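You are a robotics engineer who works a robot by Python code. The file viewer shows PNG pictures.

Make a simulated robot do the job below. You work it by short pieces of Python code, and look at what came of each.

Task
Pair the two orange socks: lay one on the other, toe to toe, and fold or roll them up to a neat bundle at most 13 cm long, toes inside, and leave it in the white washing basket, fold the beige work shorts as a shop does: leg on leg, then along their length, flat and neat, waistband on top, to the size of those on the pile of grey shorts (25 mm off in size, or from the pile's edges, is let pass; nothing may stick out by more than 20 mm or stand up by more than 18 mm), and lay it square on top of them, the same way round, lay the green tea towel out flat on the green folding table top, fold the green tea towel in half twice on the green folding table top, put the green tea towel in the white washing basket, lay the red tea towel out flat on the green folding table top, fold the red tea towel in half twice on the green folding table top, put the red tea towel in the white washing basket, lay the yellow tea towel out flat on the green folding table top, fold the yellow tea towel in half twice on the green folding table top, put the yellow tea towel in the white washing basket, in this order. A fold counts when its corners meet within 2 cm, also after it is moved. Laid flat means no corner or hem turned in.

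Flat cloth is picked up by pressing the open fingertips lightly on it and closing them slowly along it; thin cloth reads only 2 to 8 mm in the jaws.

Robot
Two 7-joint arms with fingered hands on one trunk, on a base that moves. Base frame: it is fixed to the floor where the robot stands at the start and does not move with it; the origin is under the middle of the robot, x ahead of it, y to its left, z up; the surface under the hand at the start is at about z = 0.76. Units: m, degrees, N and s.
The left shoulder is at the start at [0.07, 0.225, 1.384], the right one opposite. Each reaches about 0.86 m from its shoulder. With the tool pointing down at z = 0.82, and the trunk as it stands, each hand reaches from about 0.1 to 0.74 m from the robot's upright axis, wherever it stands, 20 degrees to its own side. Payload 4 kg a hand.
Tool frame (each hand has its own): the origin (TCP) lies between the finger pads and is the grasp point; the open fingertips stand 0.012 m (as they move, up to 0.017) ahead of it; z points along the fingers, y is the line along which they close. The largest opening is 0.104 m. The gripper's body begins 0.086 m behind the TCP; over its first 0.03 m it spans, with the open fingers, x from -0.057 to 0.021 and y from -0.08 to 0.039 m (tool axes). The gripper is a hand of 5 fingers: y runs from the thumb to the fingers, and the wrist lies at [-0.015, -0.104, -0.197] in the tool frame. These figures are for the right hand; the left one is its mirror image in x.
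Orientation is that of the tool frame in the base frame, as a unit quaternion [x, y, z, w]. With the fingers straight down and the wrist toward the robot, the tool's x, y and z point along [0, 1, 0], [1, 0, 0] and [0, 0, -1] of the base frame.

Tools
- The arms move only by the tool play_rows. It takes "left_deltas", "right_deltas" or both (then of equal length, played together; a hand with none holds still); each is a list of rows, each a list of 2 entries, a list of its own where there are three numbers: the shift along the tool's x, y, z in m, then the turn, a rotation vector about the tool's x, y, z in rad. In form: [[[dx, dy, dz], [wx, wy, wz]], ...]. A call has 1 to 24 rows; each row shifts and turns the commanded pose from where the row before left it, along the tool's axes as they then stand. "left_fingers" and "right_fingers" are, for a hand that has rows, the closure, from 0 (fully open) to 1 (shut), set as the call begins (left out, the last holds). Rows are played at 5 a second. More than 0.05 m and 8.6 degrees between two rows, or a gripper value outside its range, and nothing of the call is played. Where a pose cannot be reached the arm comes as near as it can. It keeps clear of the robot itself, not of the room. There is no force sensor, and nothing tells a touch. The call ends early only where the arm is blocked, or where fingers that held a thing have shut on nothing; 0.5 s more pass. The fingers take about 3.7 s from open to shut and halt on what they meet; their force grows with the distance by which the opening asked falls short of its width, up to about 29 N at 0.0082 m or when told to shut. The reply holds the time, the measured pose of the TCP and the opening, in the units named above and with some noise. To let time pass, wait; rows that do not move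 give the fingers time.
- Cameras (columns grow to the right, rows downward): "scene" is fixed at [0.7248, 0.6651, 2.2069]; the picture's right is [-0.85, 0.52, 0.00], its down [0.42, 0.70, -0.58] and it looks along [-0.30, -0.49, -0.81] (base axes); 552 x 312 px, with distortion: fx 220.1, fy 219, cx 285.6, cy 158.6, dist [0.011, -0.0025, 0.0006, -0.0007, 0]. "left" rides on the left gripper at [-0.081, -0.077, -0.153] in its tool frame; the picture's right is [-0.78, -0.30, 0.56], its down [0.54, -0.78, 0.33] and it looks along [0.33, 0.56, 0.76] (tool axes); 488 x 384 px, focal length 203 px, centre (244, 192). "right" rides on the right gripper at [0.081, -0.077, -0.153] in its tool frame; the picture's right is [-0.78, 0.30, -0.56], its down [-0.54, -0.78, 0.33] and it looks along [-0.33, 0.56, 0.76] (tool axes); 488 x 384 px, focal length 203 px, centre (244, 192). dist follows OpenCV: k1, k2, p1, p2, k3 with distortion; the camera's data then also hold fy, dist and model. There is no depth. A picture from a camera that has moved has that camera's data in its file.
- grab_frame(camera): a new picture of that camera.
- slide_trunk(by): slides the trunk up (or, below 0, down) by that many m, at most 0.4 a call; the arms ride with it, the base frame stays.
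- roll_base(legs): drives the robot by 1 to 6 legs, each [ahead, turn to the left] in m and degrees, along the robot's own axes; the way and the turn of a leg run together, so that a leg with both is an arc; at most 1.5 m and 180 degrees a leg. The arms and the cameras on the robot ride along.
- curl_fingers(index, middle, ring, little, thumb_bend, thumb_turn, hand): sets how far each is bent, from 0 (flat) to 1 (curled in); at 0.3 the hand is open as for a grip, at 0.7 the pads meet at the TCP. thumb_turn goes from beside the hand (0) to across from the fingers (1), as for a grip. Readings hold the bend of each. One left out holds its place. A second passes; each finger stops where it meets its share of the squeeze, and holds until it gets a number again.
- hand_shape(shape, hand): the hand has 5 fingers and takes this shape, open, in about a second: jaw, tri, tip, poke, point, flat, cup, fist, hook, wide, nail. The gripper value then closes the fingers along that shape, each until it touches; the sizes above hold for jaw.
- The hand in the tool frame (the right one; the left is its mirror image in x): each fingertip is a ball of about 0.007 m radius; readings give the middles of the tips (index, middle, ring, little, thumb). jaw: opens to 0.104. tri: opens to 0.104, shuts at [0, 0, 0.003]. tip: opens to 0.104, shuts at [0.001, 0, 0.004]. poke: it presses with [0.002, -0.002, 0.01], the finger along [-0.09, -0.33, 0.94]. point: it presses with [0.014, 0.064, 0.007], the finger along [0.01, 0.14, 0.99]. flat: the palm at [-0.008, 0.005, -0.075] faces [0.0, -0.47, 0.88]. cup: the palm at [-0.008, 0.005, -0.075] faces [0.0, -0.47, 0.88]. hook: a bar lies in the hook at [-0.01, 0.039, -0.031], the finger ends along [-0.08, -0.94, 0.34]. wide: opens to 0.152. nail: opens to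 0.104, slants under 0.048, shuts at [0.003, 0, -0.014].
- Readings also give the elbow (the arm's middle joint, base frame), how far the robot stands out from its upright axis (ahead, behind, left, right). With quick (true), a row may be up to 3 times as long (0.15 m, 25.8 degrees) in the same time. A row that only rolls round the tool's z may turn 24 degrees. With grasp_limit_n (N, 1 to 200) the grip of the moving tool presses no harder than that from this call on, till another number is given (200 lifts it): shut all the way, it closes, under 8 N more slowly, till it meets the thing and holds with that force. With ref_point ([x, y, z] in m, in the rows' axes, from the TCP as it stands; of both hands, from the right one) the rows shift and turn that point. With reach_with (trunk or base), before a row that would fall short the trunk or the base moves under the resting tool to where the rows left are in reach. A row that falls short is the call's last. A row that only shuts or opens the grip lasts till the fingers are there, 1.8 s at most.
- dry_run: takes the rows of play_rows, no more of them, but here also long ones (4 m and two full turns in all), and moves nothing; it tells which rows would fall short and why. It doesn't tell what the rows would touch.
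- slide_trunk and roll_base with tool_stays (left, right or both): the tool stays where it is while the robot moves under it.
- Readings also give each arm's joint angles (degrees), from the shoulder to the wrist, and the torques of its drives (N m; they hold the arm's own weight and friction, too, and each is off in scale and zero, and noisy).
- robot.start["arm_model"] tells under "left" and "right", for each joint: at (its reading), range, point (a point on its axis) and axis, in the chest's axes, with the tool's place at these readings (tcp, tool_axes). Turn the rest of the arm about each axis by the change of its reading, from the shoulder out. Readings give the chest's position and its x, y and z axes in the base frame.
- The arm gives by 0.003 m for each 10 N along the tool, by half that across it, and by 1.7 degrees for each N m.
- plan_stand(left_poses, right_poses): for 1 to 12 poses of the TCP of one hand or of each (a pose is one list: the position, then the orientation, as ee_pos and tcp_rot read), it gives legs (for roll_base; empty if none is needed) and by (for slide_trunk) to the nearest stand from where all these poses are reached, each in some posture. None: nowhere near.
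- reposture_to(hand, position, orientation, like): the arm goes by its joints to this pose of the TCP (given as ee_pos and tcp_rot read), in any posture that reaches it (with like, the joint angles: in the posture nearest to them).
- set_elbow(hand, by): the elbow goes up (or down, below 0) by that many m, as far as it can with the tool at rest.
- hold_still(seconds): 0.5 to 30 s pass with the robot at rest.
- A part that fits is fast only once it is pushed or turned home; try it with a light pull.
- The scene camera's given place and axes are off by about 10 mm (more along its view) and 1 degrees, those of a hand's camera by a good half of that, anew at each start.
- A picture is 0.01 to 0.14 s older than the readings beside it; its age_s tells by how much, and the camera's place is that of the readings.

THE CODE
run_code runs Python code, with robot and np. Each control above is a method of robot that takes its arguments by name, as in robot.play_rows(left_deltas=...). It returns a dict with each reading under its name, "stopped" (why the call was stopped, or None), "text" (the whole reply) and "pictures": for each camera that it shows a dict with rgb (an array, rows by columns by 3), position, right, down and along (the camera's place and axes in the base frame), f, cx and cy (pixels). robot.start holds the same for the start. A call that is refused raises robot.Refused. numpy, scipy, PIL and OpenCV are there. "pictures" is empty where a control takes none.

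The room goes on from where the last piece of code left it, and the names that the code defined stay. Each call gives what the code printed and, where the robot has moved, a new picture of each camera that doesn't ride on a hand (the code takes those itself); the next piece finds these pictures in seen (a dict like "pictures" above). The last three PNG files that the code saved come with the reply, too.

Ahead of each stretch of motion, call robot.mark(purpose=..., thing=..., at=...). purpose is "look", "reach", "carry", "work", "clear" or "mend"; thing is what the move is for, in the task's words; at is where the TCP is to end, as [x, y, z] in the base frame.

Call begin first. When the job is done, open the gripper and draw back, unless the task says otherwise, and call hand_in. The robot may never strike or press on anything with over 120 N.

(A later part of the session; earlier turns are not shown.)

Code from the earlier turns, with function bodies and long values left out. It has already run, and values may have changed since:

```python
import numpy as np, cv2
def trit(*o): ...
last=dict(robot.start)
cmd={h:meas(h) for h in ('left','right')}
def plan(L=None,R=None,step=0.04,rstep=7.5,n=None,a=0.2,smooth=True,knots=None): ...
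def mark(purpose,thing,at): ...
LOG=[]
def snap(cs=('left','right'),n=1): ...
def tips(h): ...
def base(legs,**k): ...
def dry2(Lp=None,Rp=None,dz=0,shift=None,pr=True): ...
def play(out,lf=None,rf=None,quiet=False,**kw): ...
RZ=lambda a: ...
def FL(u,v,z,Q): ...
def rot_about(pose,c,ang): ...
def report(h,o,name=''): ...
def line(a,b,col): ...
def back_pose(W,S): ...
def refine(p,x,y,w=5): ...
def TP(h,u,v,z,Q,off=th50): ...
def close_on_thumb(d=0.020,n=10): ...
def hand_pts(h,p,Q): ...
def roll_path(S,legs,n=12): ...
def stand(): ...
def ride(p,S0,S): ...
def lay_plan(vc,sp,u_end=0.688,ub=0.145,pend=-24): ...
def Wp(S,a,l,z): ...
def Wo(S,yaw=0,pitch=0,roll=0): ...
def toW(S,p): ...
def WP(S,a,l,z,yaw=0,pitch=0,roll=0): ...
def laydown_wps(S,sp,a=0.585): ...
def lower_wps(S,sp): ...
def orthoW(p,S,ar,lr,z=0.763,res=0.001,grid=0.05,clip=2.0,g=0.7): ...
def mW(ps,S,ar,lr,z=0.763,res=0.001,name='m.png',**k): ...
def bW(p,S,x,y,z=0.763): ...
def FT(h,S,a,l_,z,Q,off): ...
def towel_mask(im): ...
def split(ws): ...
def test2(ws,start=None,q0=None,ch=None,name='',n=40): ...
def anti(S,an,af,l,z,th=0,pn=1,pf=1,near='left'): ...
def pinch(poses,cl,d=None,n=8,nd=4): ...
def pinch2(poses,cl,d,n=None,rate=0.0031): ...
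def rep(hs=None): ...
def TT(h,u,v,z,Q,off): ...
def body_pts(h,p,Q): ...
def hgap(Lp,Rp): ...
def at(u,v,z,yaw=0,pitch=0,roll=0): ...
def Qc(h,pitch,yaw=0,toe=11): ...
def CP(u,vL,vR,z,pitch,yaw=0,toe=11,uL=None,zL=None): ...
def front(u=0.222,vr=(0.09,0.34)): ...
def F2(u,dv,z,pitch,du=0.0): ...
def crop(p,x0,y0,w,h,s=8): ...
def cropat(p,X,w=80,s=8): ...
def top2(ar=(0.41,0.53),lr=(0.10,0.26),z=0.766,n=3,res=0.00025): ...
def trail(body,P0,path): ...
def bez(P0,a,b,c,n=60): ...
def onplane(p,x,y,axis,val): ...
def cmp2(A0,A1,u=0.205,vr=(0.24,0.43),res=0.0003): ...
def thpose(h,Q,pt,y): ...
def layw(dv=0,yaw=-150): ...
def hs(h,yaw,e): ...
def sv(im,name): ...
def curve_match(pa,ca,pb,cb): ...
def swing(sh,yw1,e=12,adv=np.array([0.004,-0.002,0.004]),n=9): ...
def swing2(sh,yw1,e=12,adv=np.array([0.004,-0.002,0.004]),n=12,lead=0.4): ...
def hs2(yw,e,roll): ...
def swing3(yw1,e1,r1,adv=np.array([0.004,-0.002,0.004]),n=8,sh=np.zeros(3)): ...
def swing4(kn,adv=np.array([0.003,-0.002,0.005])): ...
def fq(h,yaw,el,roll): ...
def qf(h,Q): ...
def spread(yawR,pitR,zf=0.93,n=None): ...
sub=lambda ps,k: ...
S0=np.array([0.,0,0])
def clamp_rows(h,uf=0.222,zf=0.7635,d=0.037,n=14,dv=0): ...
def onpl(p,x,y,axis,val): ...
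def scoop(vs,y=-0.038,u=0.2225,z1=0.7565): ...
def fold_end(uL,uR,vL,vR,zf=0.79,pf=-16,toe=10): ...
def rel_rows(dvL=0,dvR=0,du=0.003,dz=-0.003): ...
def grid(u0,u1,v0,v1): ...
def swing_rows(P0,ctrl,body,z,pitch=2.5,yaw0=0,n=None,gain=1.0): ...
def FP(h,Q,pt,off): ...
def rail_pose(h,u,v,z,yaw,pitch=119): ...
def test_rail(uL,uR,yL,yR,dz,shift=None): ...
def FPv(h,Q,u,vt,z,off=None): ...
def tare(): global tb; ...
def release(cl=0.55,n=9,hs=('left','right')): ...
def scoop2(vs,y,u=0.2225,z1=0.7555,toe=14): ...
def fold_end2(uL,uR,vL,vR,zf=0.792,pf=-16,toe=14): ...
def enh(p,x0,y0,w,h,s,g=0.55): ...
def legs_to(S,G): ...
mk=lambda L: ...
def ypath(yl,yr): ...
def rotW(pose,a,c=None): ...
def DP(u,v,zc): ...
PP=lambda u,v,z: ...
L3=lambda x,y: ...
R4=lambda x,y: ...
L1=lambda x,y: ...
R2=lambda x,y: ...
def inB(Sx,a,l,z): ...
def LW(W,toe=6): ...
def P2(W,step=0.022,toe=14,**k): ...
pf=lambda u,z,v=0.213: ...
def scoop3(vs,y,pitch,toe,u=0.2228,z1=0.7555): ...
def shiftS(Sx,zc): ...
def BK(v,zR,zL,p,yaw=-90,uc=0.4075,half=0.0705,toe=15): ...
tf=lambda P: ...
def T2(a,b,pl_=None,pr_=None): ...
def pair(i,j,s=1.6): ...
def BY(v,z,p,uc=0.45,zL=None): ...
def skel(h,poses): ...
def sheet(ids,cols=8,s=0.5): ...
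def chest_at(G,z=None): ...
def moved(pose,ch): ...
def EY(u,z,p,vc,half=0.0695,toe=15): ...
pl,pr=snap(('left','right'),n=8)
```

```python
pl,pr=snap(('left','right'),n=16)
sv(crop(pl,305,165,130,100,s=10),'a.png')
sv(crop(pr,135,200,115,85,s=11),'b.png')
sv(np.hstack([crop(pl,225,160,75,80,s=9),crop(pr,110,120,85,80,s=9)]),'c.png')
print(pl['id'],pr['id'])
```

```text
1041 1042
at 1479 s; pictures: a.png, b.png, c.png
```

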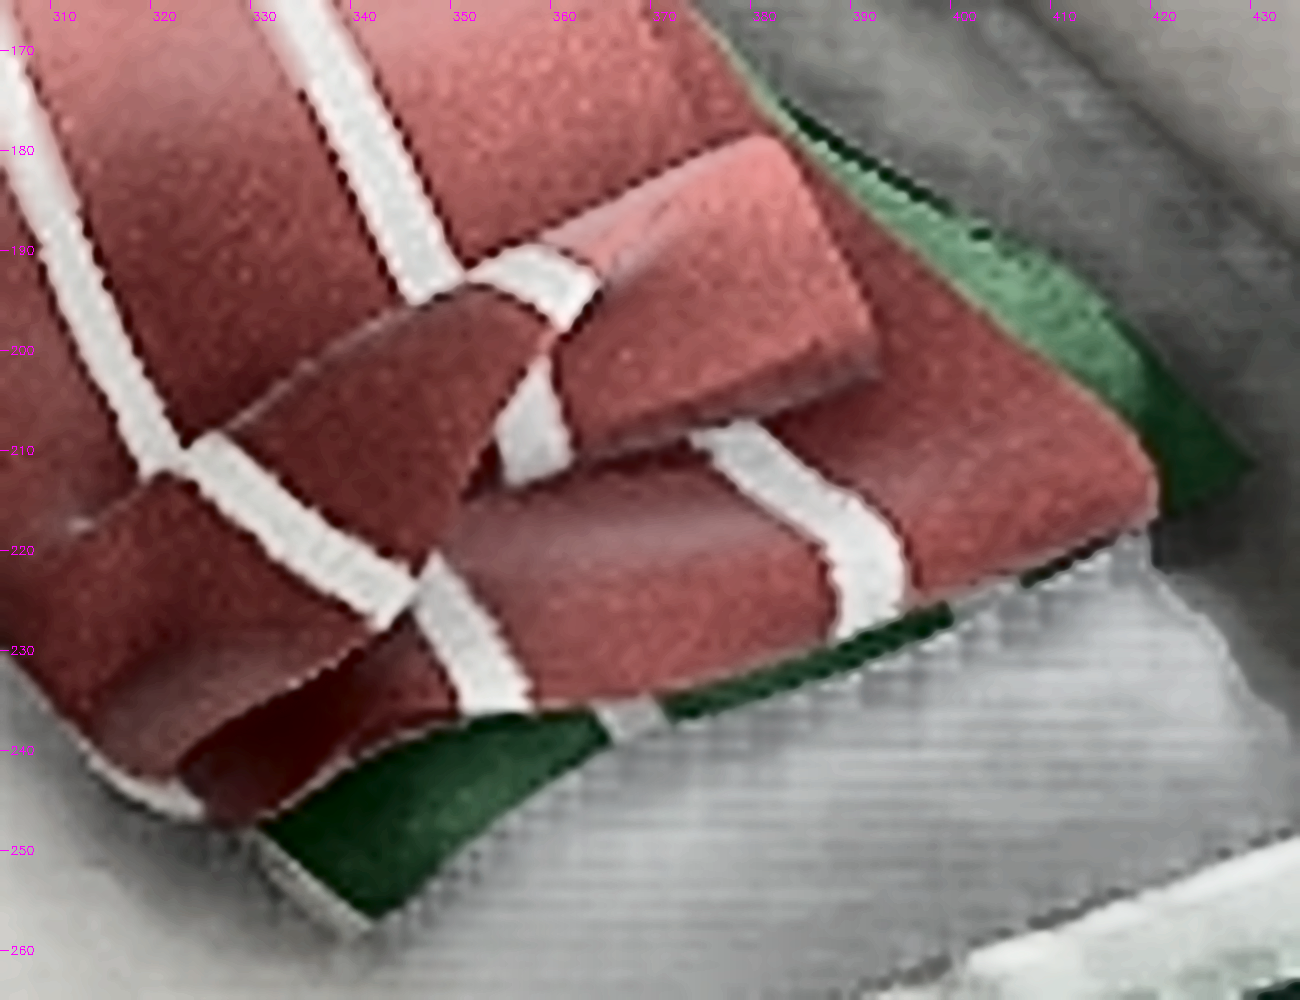

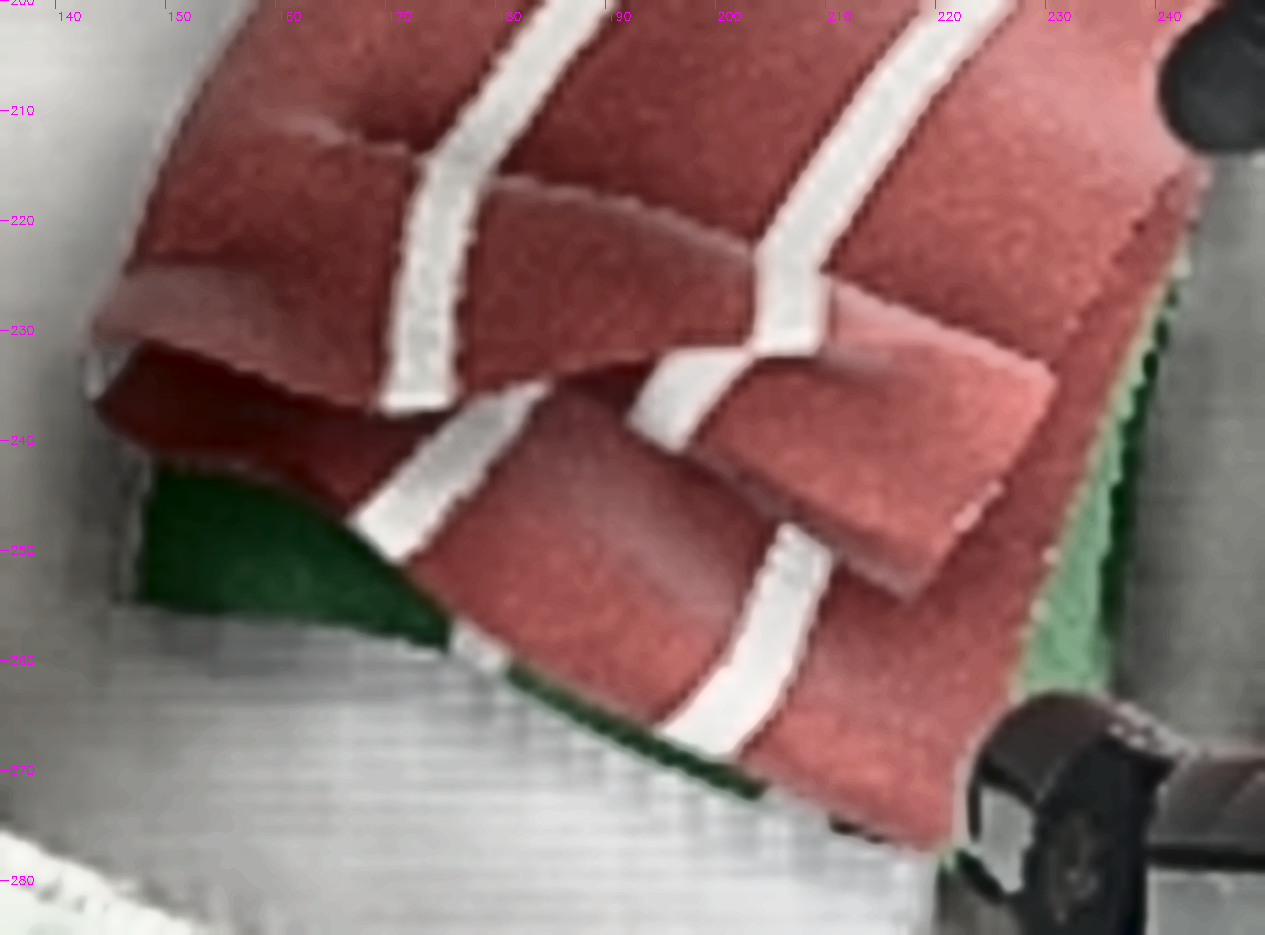

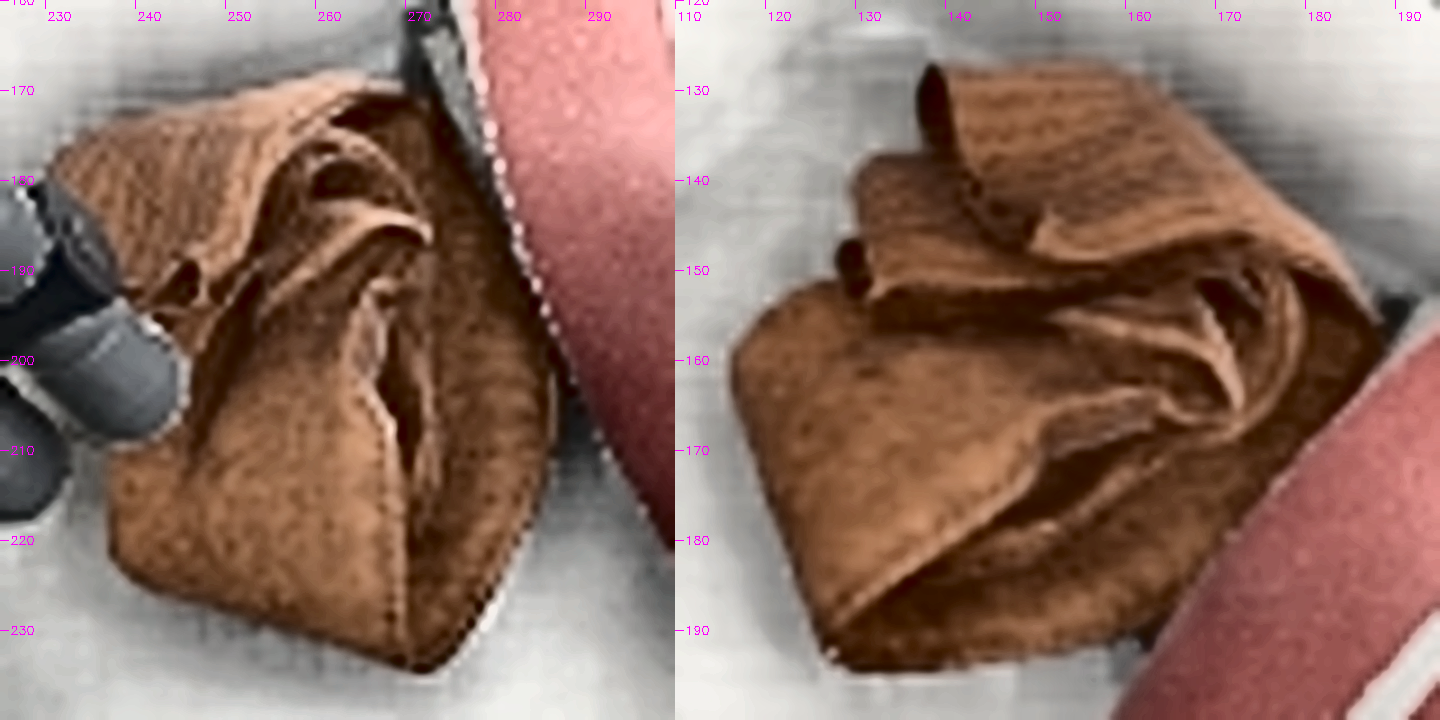

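```python
for name,a,b in [('green corner',(342.5,256.5),(147.5,254.5)),('green stripe a',(366,238.5),(176,258.5)),('low stripe2 a',(351,236),(167,247.5)),('low stripe2 b',(358,235.5),(171,250.5)),('low stripe1 a',(388.5,228.5),(195.5,266.5)),('low tail',(421,214),(221,276.5)),
 ('flap tip',(382.5,179),(230.7,234)),('flap fold R',(393,201),(218,253)),('edge stripe1 a',(361.5,198),(203.5,232.3)),('edge stripe1 b',(365,193.5),(209,232)),('edge stripe2 a',(343.5,228),(170,237.5)),('edge stripe2 b',(346.5,223),(176.5,237)),
 ('sock near tip',(270.5,233),(127.5,191.5)),('sock near left',(237.5,221),(116.5,162)),('top cuff R',(246.5,189),(151.5,143.5)),('toe1',(272.5,186.5),(172.5,165.5)),('toe fold a',(254,195.5),(152,155)),('apex',(262,170),(174,146.5)),('inner a',(268,191.5),(164.5,166))]:
    print(name,T2(a,b))
# epipolar scan along stripe 1 of the flat top
def epi(a,poly):
    best=None
    poly=np.array(poly,float)
    for i in range(len(poly)-1):
        for t in np.linspace(0,1,40):
            b=poly[i]*(1-t)+poly[i+1]*t; X,e=trit((pl,*a),(pr,*b))
            if best is None or abs(e[0]-0.0015)<best[0]: best=(abs(e[0]-0.0015),X.round(4),b.round(1))
    return best
for a in [(347.5,190),(342,180),(336.5,170)]: print(a,epi(a,[(207,222),(213,212.5),(222,200),(232,187)]))
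```

```text
green corner (array([ 0.4004, -0.4416,  0.7589]), array([0.0021, 0.0021]))
green stripe a (array([ 0.3615, -0.454 ,  0.762 ]), array([0.0019, 0.0019]))
low stripe2 a (array([ 0.3803, -0.4582,  0.7777]), array([0.0024, 0.0024]))
low stripe2 b (array([ 0.3727, -0.4558,  0.7801]), array([0.0017, 0.0017]))
low stripe1 a (array([ 0.3299, -0.4565,  0.7635]), array([0.002, 0.002]))
low tail (array([ 0.2888, -0.4587,  0.771 ]), array([0.0019, 0.0019]))
flap tip (array([ 0.3047, -0.5191,  0.7871]), array([0.0008, 0.0008]))
flap fold R (array([ 0.3093, -0.4851,  0.7792]), array([0.0016, 0.0016]))
edge stripe1 a (array([ 0.345 , -0.4991,  0.7914]), array([0.0021, 0.0021]))
edge stripe1 b (array([ 0.3378, -0.5035,  0.7918]), array([0.002, 0.002]))
edge stripe2 a (array([ 0.3843, -0.4714,  0.7809]), array([0.0019, 0.0019]))
edge stripe2 b (array([ 0.3769, -0.4774,  0.7787]), array([0.002, 0.002]))
sock near tip (array([ 0.4876, -0.5129,  0.7579]), array([0.0021, 0.0021]))
sock near left (array([ 0.5372, -0.5518,  0.7633]), array([0.0055, 0.0055]))
top cuff R (array([ 0.5002, -0.5934,  0.7959]), array([0.0003, 0.0003]))
toe1 (array([ 0.4561, -0.5931,  0.7715]), array([0.0017, 0.0017]))
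toe fold a (array([ 0.4932, -0.5851,  0.7791]), array([0.001, 0.001]))
apex (array([ 0.46  , -0.5972,  0.8184]), array([0.0026, 0.0026]))
inner a (array([ 0.4666, -0.5843,  0.7723]), array([0.0029, 0.0029]))
(347.5, 190) (0.0, array([ 0.3474, -0.5361,  0.7675]), array([210.2, 216.9]))
(342, 180) (0.00010000000000000005, array([ 0.347 , -0.5514,  0.7715]), array([214.2, 210.9]))
(336.5, 170) (0.00010000000000000005, array([ 0.345 , -0.5743,  0.7706]), array([220.4, 202.2]))
at 1479 s; pictures: none, as the robot has not moved
```

```python
Qr=Qc('right',-13,-90,5)
offR=np.array(last['right_fingertips'][0]); print(np.array(last['right_fingertips']).round(4))
offR=np.array([0.006,0.030,0.003])
def RP(u,v,z,Q=None): return FP('right',Qr if Q is None else Q,[u,v,z],offR)
wp=[RP(0.335,-0.535,0.86,Qc('right',-6,-89,9)),RP(0.336,-0.540,0.815),RP(0.336,-0.538,0.7925)]
for w in wp: print(w[0].round(4), (w[0]+np.array(last['right_fingertips'])@w[1].T).round(3).tolist())
o=plan(None,wp,step=0.02)
if dry2(None,o['right']):
    mark('mend','red tea towel',wp[-1][0])
    play(o)
    print(tips('right').round(4))
    pl,pr=snap(('left','right'),n=6)
    sv(pair(pr['id'],pl['id'],2),'a.png')
    sv(crop(pl,300,130,150,130,s=7),'b.png')
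```

```text
[[ 0.0062  0.0304  0.0037]
 [-0.0111  0.0313  0.0032]
 [-0.0263  0.0309  0.0003]
 [-0.0428  0.0327 -0.0138]
 [-0.0002 -0.0323  0.003 ]]
[ 0.3281 -0.5055  0.8651] [[0.335, -0.535, 0.859], [0.318, -0.536, 0.857], [0.303, -0.536, 0.858], [0.284, -0.54, 0.869], [0.328, -0.473, 0.866]]
[ 0.3298 -0.5113  0.8242] [[0.336, -0.54, 0.814], [0.319, -0.541, 0.813], [0.304, -0.541, 0.815], [0.286, -0.545, 0.827], [0.33, -0.479, 0.828]]
[ 0.3298 -0.5093  0.8017] [[0.336, -0.538, 0.792], [0.319, -0.539, 0.791], [0.304, -0.539, 0.792], [0.286, -0.543, 0.804], [0.33, -0.477, 0.806]]
   every row is in reach
right T [ 0.3299 -0.5092  0.8014] ypr [-90.  -12.9   4.9] err mm [ 0.1  0.1 -0.3] gap 0.0472 elbow [ 0.01  -0.344  0.965] q [31.4, -1.1, -42.1, 78.6, -1.1, -90.5, 70.6]
 t 1481.5 base [0.0622, -0.0391, -76.1] chest [ 0.0711 -0.0232  1.2385] stopped None
[[ 0.3364 -0.5381  0.7915]
 [ 0.3191 -0.5388  0.7904]
 [ 0.3037 -0.5388  0.792 ]
 [ 0.2861 -0.5433  0.8039]
 [ 0.3299 -0.477   0.8057]]
at 1482 s; pictures: scene, a.png, b.png
```

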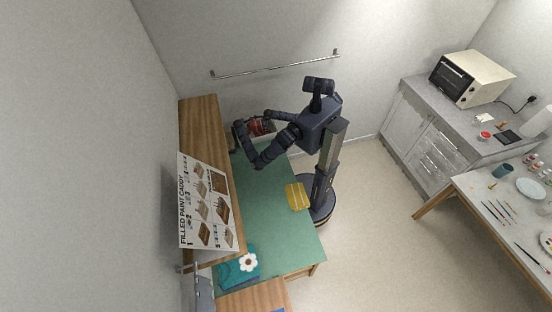

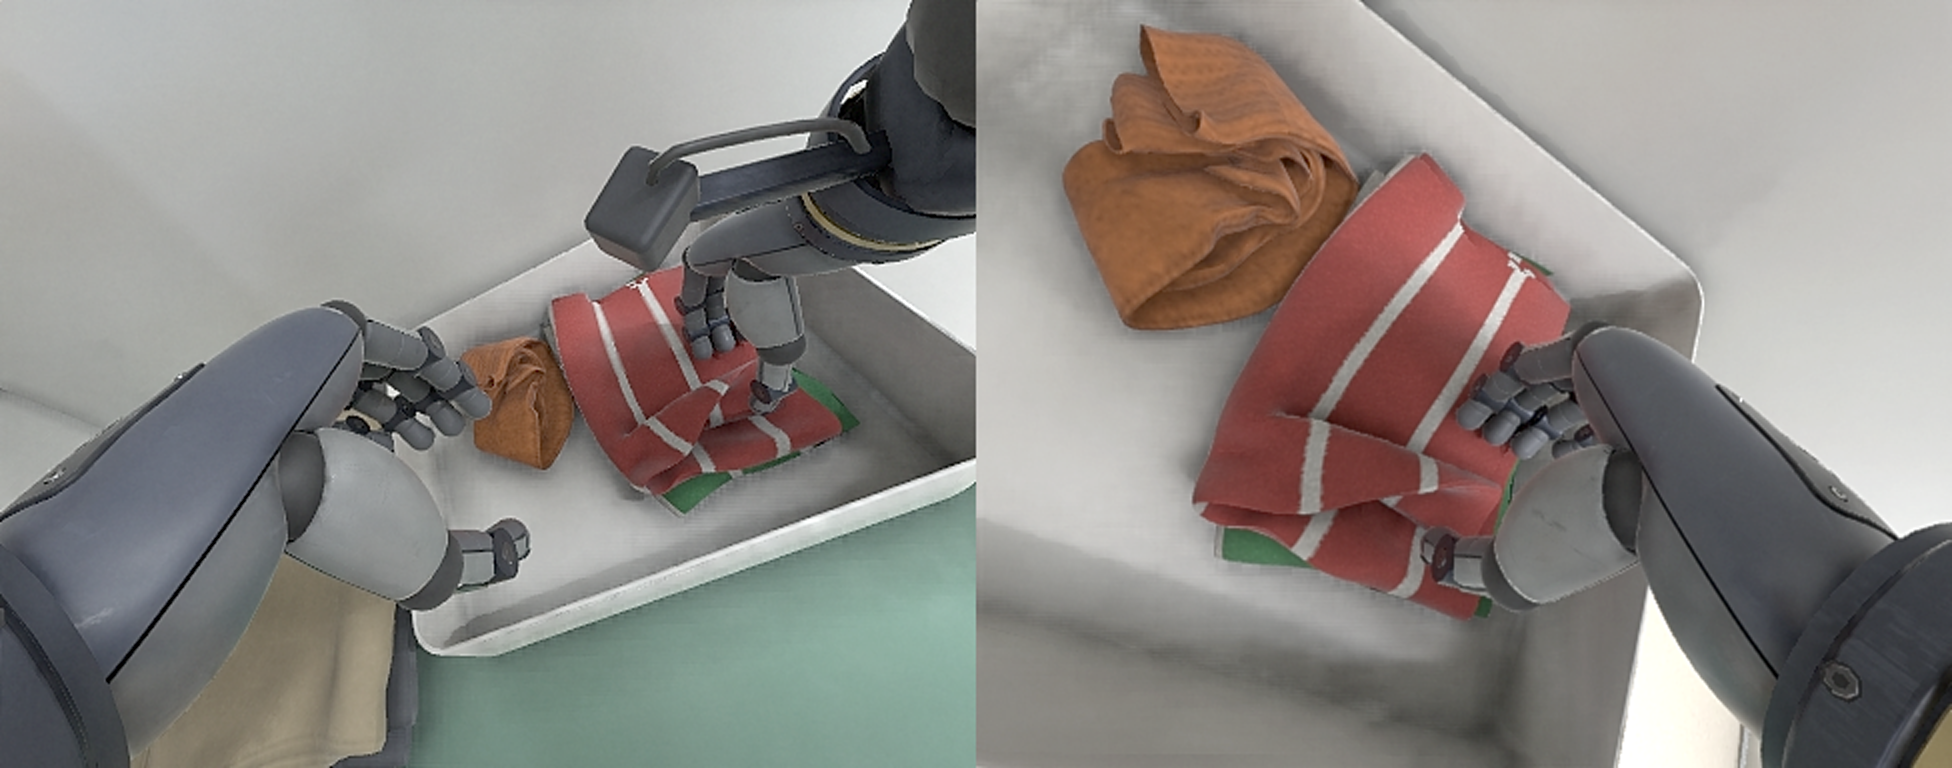

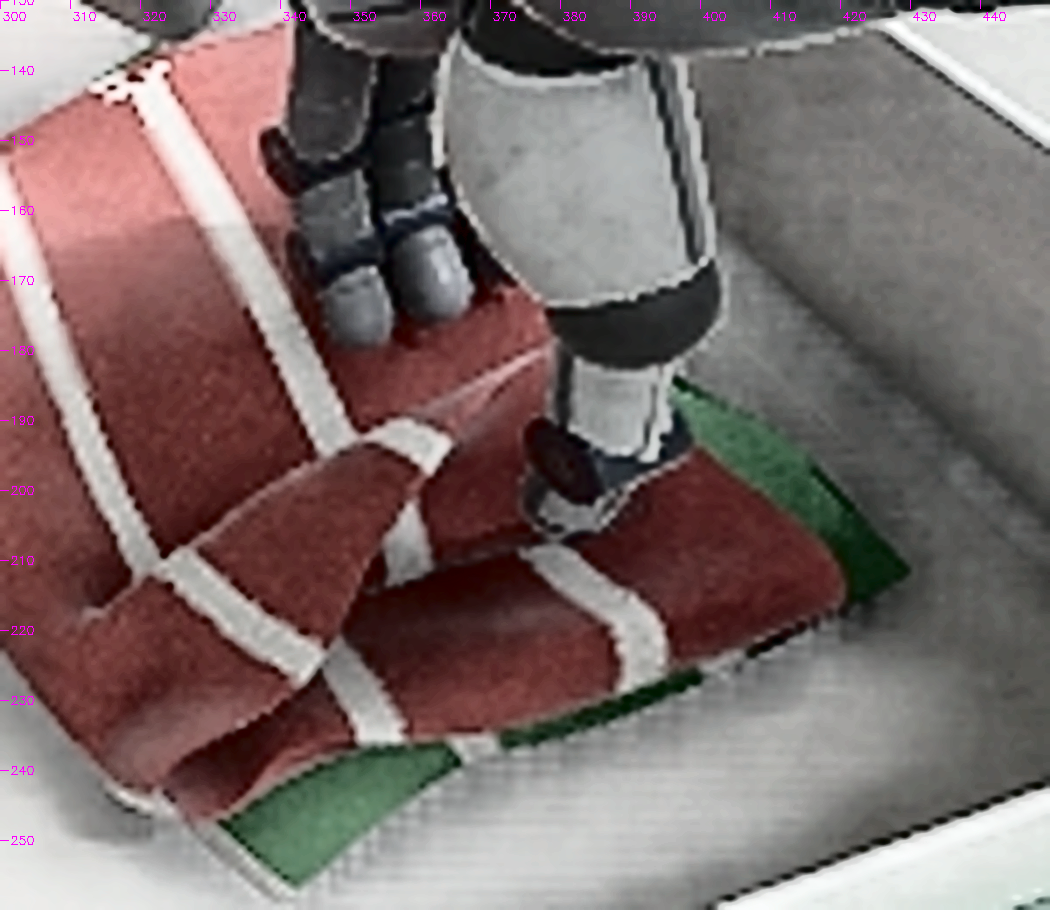

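```python
wp=[RP(0.336,-0.52,0.7912),RP(0.335,-0.498,0.7918)]
o=plan(None,wp,step=0.007)
if dry2(None,o['right']):
    mark('mend','red tea towel',wp[-1][0])
    play(o)
    print(tips('right').round(4))
    pl,pr=snap(('left','right'),n=6)
    sv(pair(pr['id'],pl['id'],2),'a.png')
    sv(crop(pl,300,130,150,130,s=7),'b.png')
```

```text
every row is in reach
right T [ 0.3289 -0.4691  0.8012] ypr [-90.  -12.9   4.9] err mm [0.1 0.2 0.2] gap 0.0468 elbow [ 0.005 -0.325  0.953] q [27.4, -1.8, -44.4, 84.4, -4.0, -94.0, 73.1]
 t 1483.4 base [0.0622, -0.0391, -76.1] chest [ 0.0711 -0.0232  1.2385] stopped None
[[ 0.3354 -0.498   0.7913]
 [ 0.3185 -0.4985  0.7902]
 [ 0.3027 -0.4987  0.7918]
 [ 0.2851 -0.5033  0.8037]
 [ 0.3289 -0.437   0.8055]]
at 1483 s; pictures: scene, a.png, b.png
```

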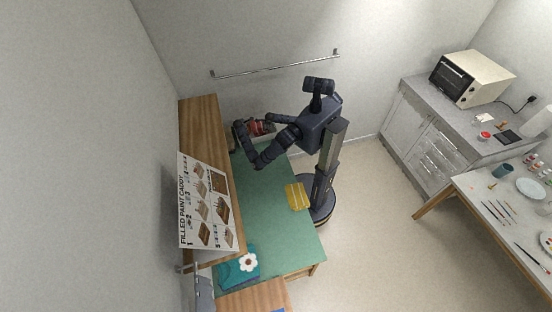

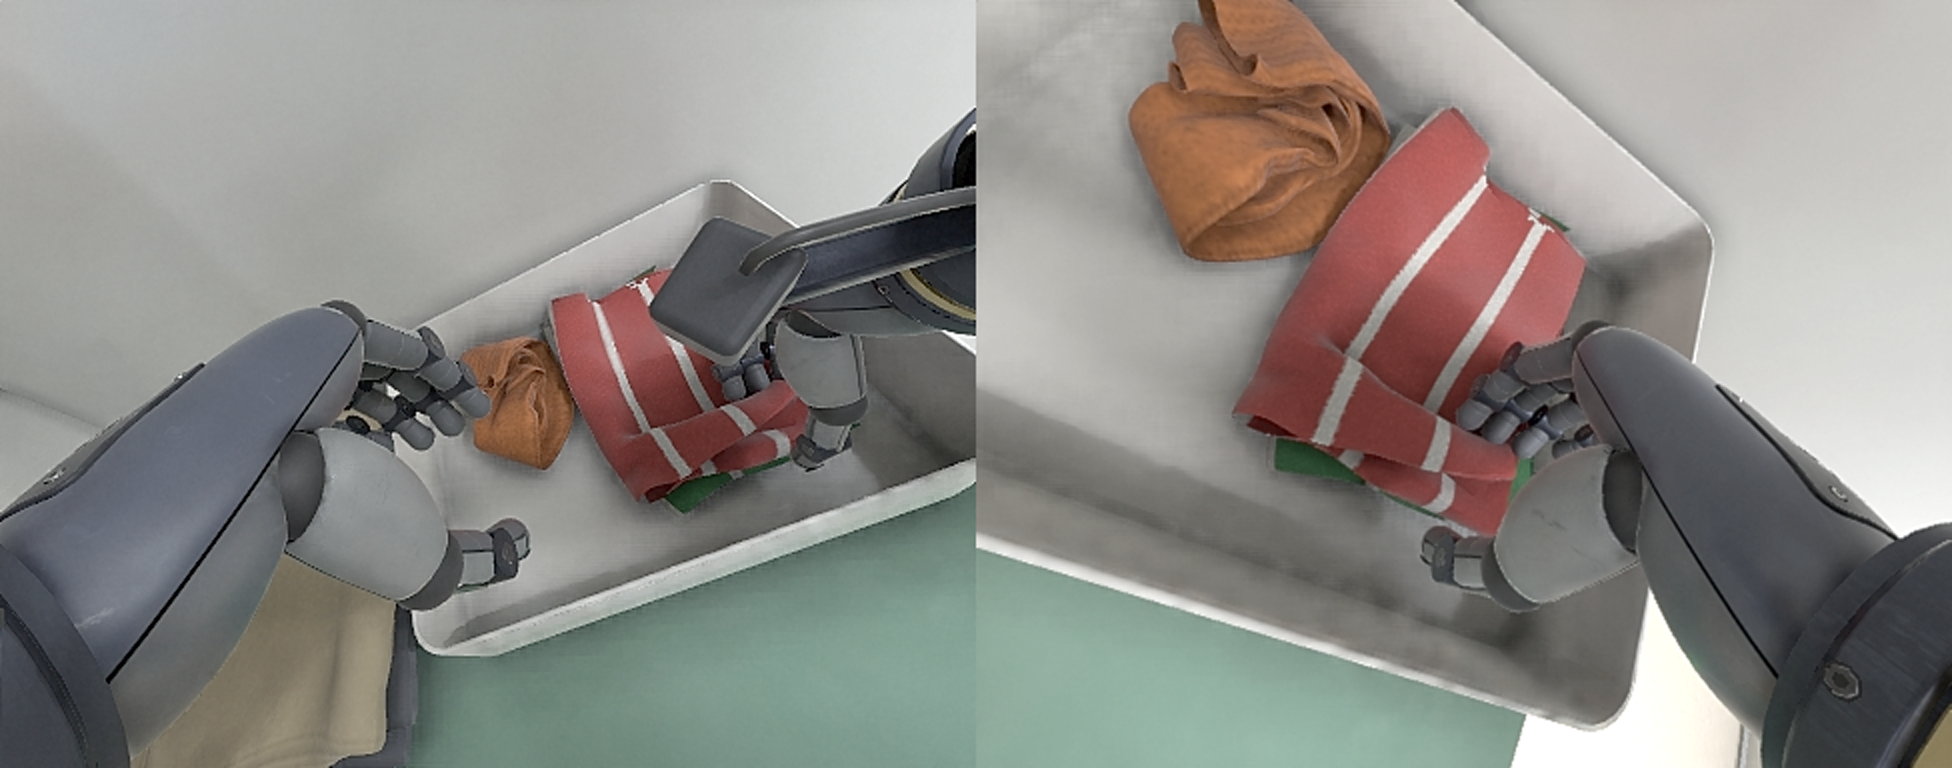

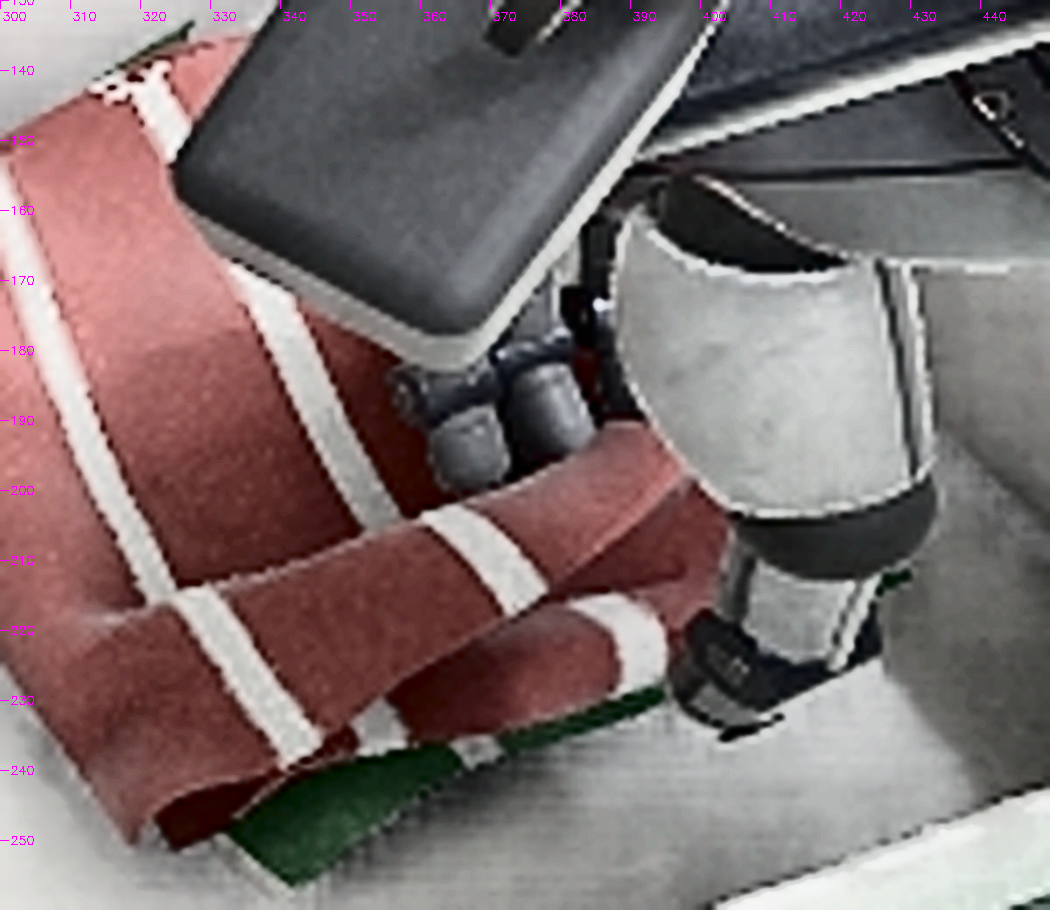

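```python
Q2=Qc('right',-23,-90,5)
pe=FP('right',Q2,[0.334,-0.468,0.7935],[0.006,0.0175,0.0035])
print(pe[0], pe[0]+Q2@np.array([0,-0.019,0.003]))
o=plan(None,[pe],n=7,a=0.1)
if dry2(None,o['right']):
    mark('mend','red tea towel',pe[0])
    play(o,rf=0.8)
    print(tips('right').round(4))
    pl,pr=snap(('left','right'),n=6)
    sv(pair(pr['id'],pl['id'],2),'a.png')
    sv(crop(pl,300,130,150,130,s=7),'b.png')
```

```text
[ 0.3277 -0.453   0.8031] [ 0.328  -0.4344  0.8077]
   every row is in reach
right T [ 0.3277 -0.4521  0.803 ] ypr [-90.  -23.2   5.2] err mm [-0.   1.  -0.1] gap 0.0202 elbow [ 0.006 -0.337  0.96 ] q [29.6, -1.1, -42.8, 83.0, 7.5, -96.9, 73.1]
 t 1485.1 base [0.0622, -0.0391, -76.1] chest [ 0.0711 -0.0232  1.2394] stopped None
[[ 0.3339 -0.4653  0.7932]
 [ 0.3171 -0.466   0.7909]
 [ 0.3002 -0.4682  0.7936]
 [ 0.2835 -0.4739  0.803 ]
 [ 0.3278 -0.4346  0.8068]]
at 1485 s; pictures: scene, a.png, b.png
```

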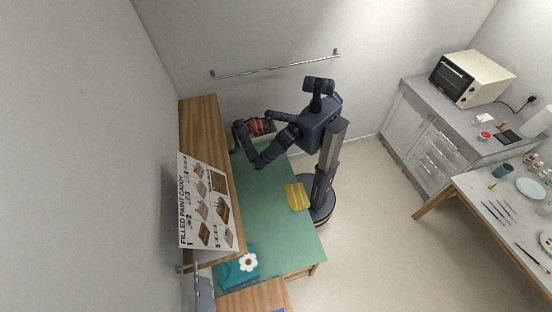

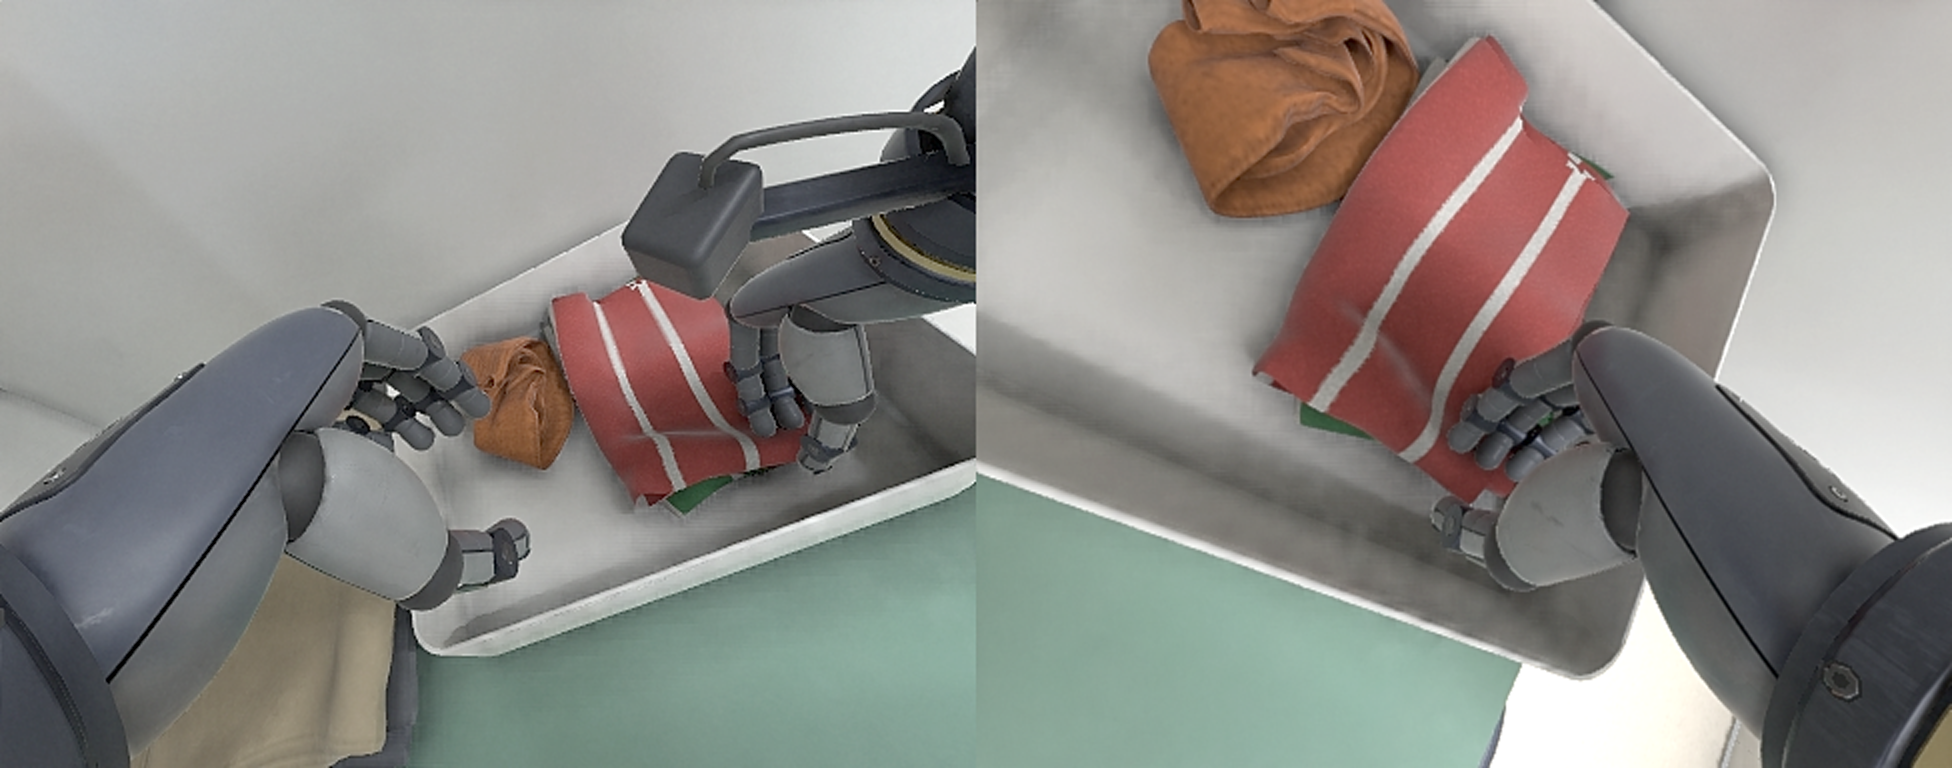

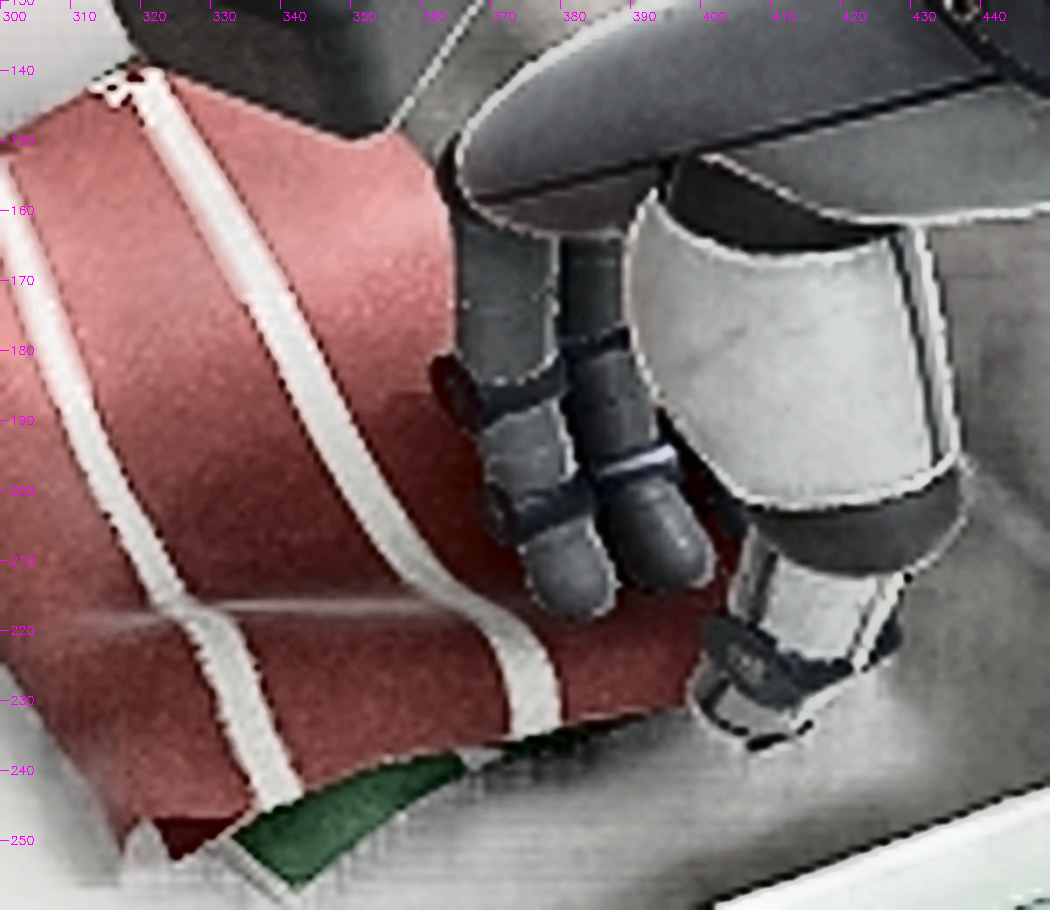

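```python
pr_low=[p for p in LOG if p['cam']=='right'][-3]; print(pr_low['id'],pr_low['tool'][0])
for name,a,b in [('top cuff L',(138.5,127.3),(83.5,12.5)),('top cuff R',(151.5,143.5),(110.5,57.5)),('low cuff R',(129.5,147),(66,61)),('near tip',(127.5,191.5),(74,159)),('toe1',(172.5,165.5),(161,109))]:
    X,e=trit((LOG[1042],*a),(pr_low,*b)); print(name,X.round(4),e)
Ql=Qc('left',2,-90,6); offL=np.array([0.011,0.031,0.0035])
def LP(u,v,z,Q=None): return FP('left',Ql if Q is None else Q,[u,v,z],offL)
L=[LP(0.508,-0.55,0.905,Qc('left',4,-88,11)),LP(0.506,-0.603,0.865),LP(0.505,-0.612,0.845)]
R=[(cmd['right'][0]+[-0.002,-0.002,0.03],Qc('right',-18,-90,7)),(np.array([0.312,-0.475,0.86]),Qc('right',-8,-90,11)),(np.array([0.305,-0.49,0.87]),Qc('right',-3,-90,12))]
o=plan(L,R,step=0.02)
if dry2(o['left'],o['right']):
    mark('mend','orange socks',L[-1][0])
    play(o)
    print(tips('left').round(4))
    pl,pr=snap(('left','right'),n=8)
    sv(pair(pr['id'],pl['id'],2),'a.png')
    mW([pl,pr],S0,(0.25,0.58),(-0.68,-0.40),z=0.78,res=0.0004)
```

```text
1044 [ 0.3299 -0.5092  0.8014]
top cuff L [ 0.5297 -0.6002  0.8089] [0.0003, 0.0003]
top cuff R [ 0.4788 -0.562   0.8376] [0.0005, 0.0005]
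low cuff R [ 0.5167 -0.56    0.8028] [0.0003, 0.0003]
near tip [ 0.4809 -0.5038  0.7744] [0.0009, 0.0009]
toe1 [ 0.4518 -0.5819  0.7842] [0.0008, 0.0008]
   every row is in reach
left T [ 0.4947 -0.5811  0.8489] ypr [-89.9   2.   -5.8] err mm [ 0.2 -0.3  0.4] gap 0.048 elbow [ 0.464 -0.166  1.02 ] q [44.9, 11.0, -28.5, 59.1, 40.2, -59.5, -11.2]
right T [ 0.3052 -0.4893  0.8699] ypr [-89.8  -2.9  12. ] err mm [ 0.2  0.7 -0.1] gap 0.0204 elbow [-0.036 -0.347  0.952] q [27.6, 6.6, -47.2, 101.8, -5.8, -96.7, 77.4]
 t 1487.8 base [0.0622, -0.0391, -76.1] chest [ 0.0712 -0.0232  1.2382] stopped None
[[ 0.4888 -0.6116  0.8469]
 [ 0.5055 -0.6132  0.8453]
 [ 0.5219 -0.612   0.8477]
 [ 0.5384 -0.6136  0.8575]
 [ 0.4949 -0.5491  0.8455]]
at 1488 s; pictures: scene, a.png, m.png
```

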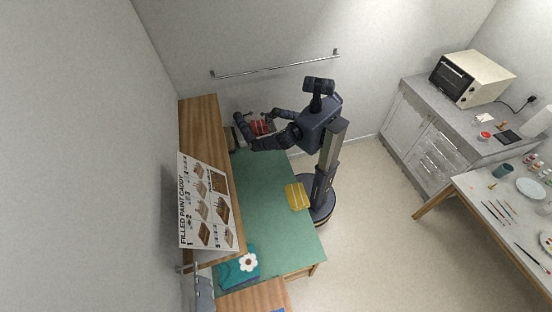

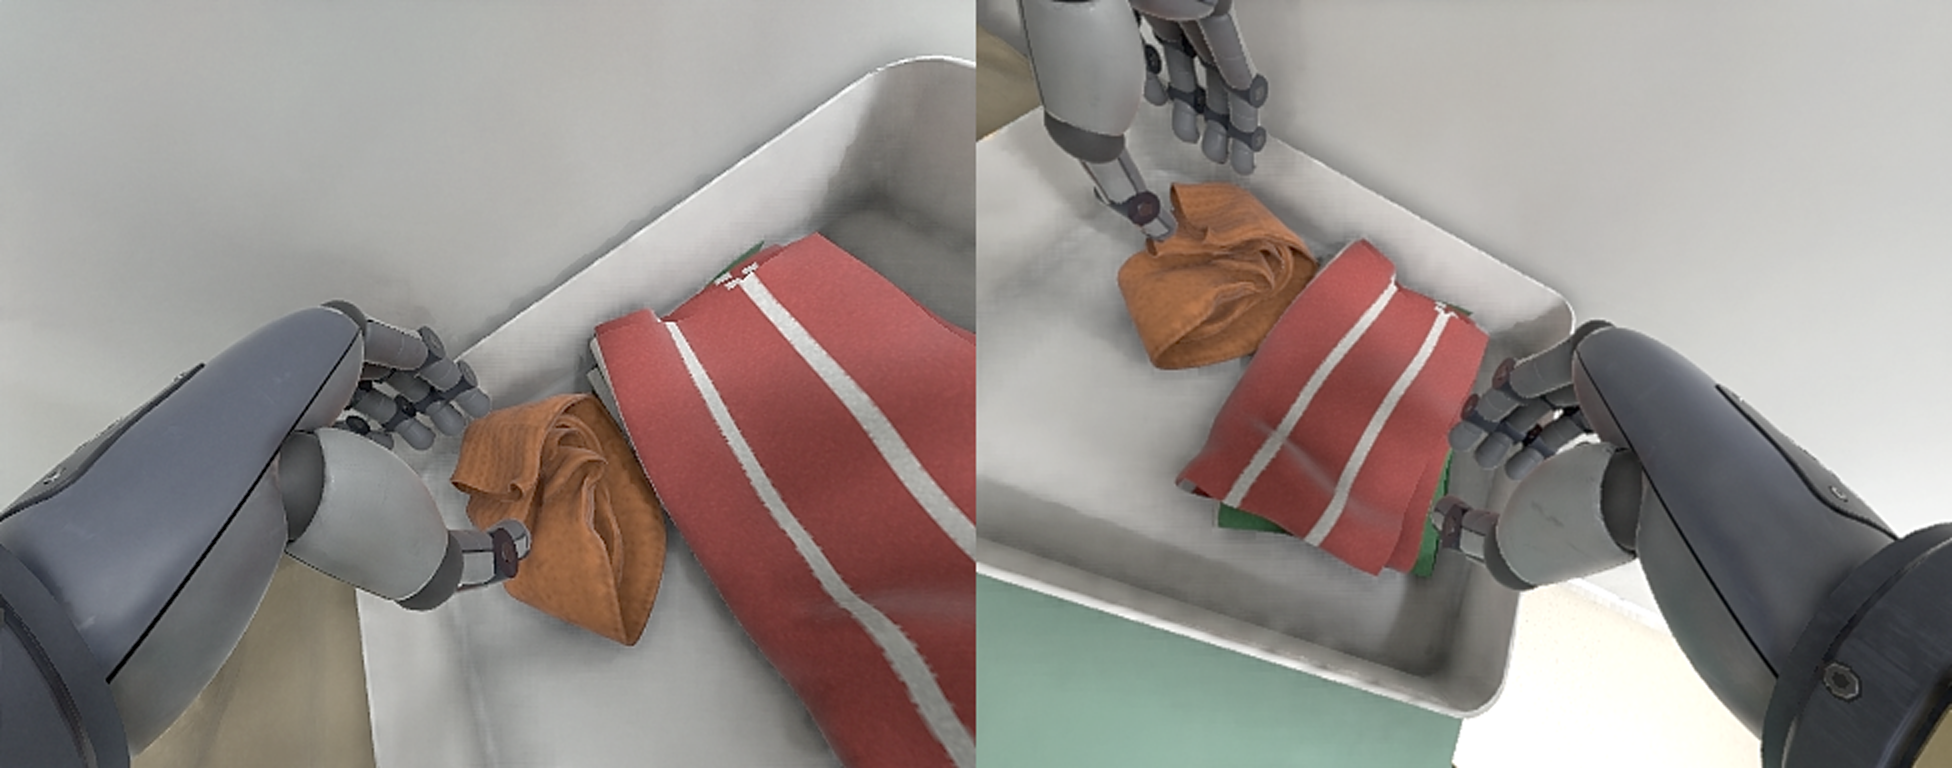

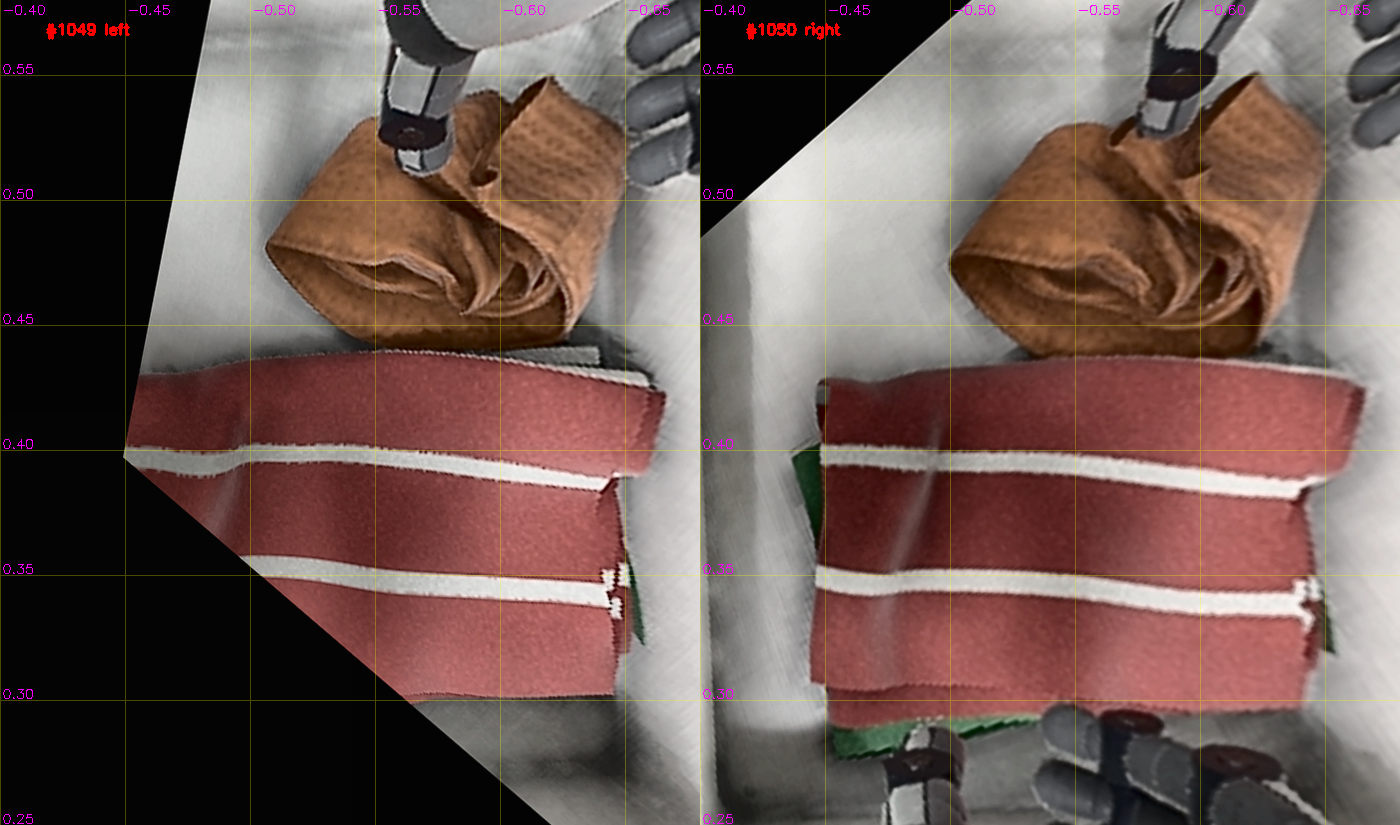

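```python
pl,pr=snap(('left','right'),n=16)
sv(np.hstack([crop(pl,220,190,120,135,s=6),crop(pr,65,70,115,135,s=6)]),'a.png')
sv(np.hstack([crop(pl,345,105,85,60,s=10),crop(pr,215,135,55,60,s=10)]),'b.png')
for name,a,b in [('top cuff L',(225.5,241),(97.5,92)),('top cuff R',(259,243),(118,114)),('near tip',(314,321),(90,181))]: print(name,T2(a,b))
print(pl['id'],pr['id'])
```

```text
top cuff L (array([ 0.5444, -0.6141,  0.7892]), array([0.0001, 0.0001]))
top cuff R (array([ 0.4969, -0.5864,  0.805 ]), array([0.0015, 0.0015]))
near tip (array([ 0.4871, -0.5081,  0.7594]), array([0.0003, 0.0003]))
1051 1052
at 1488 s; pictures: a.png, b.png
```

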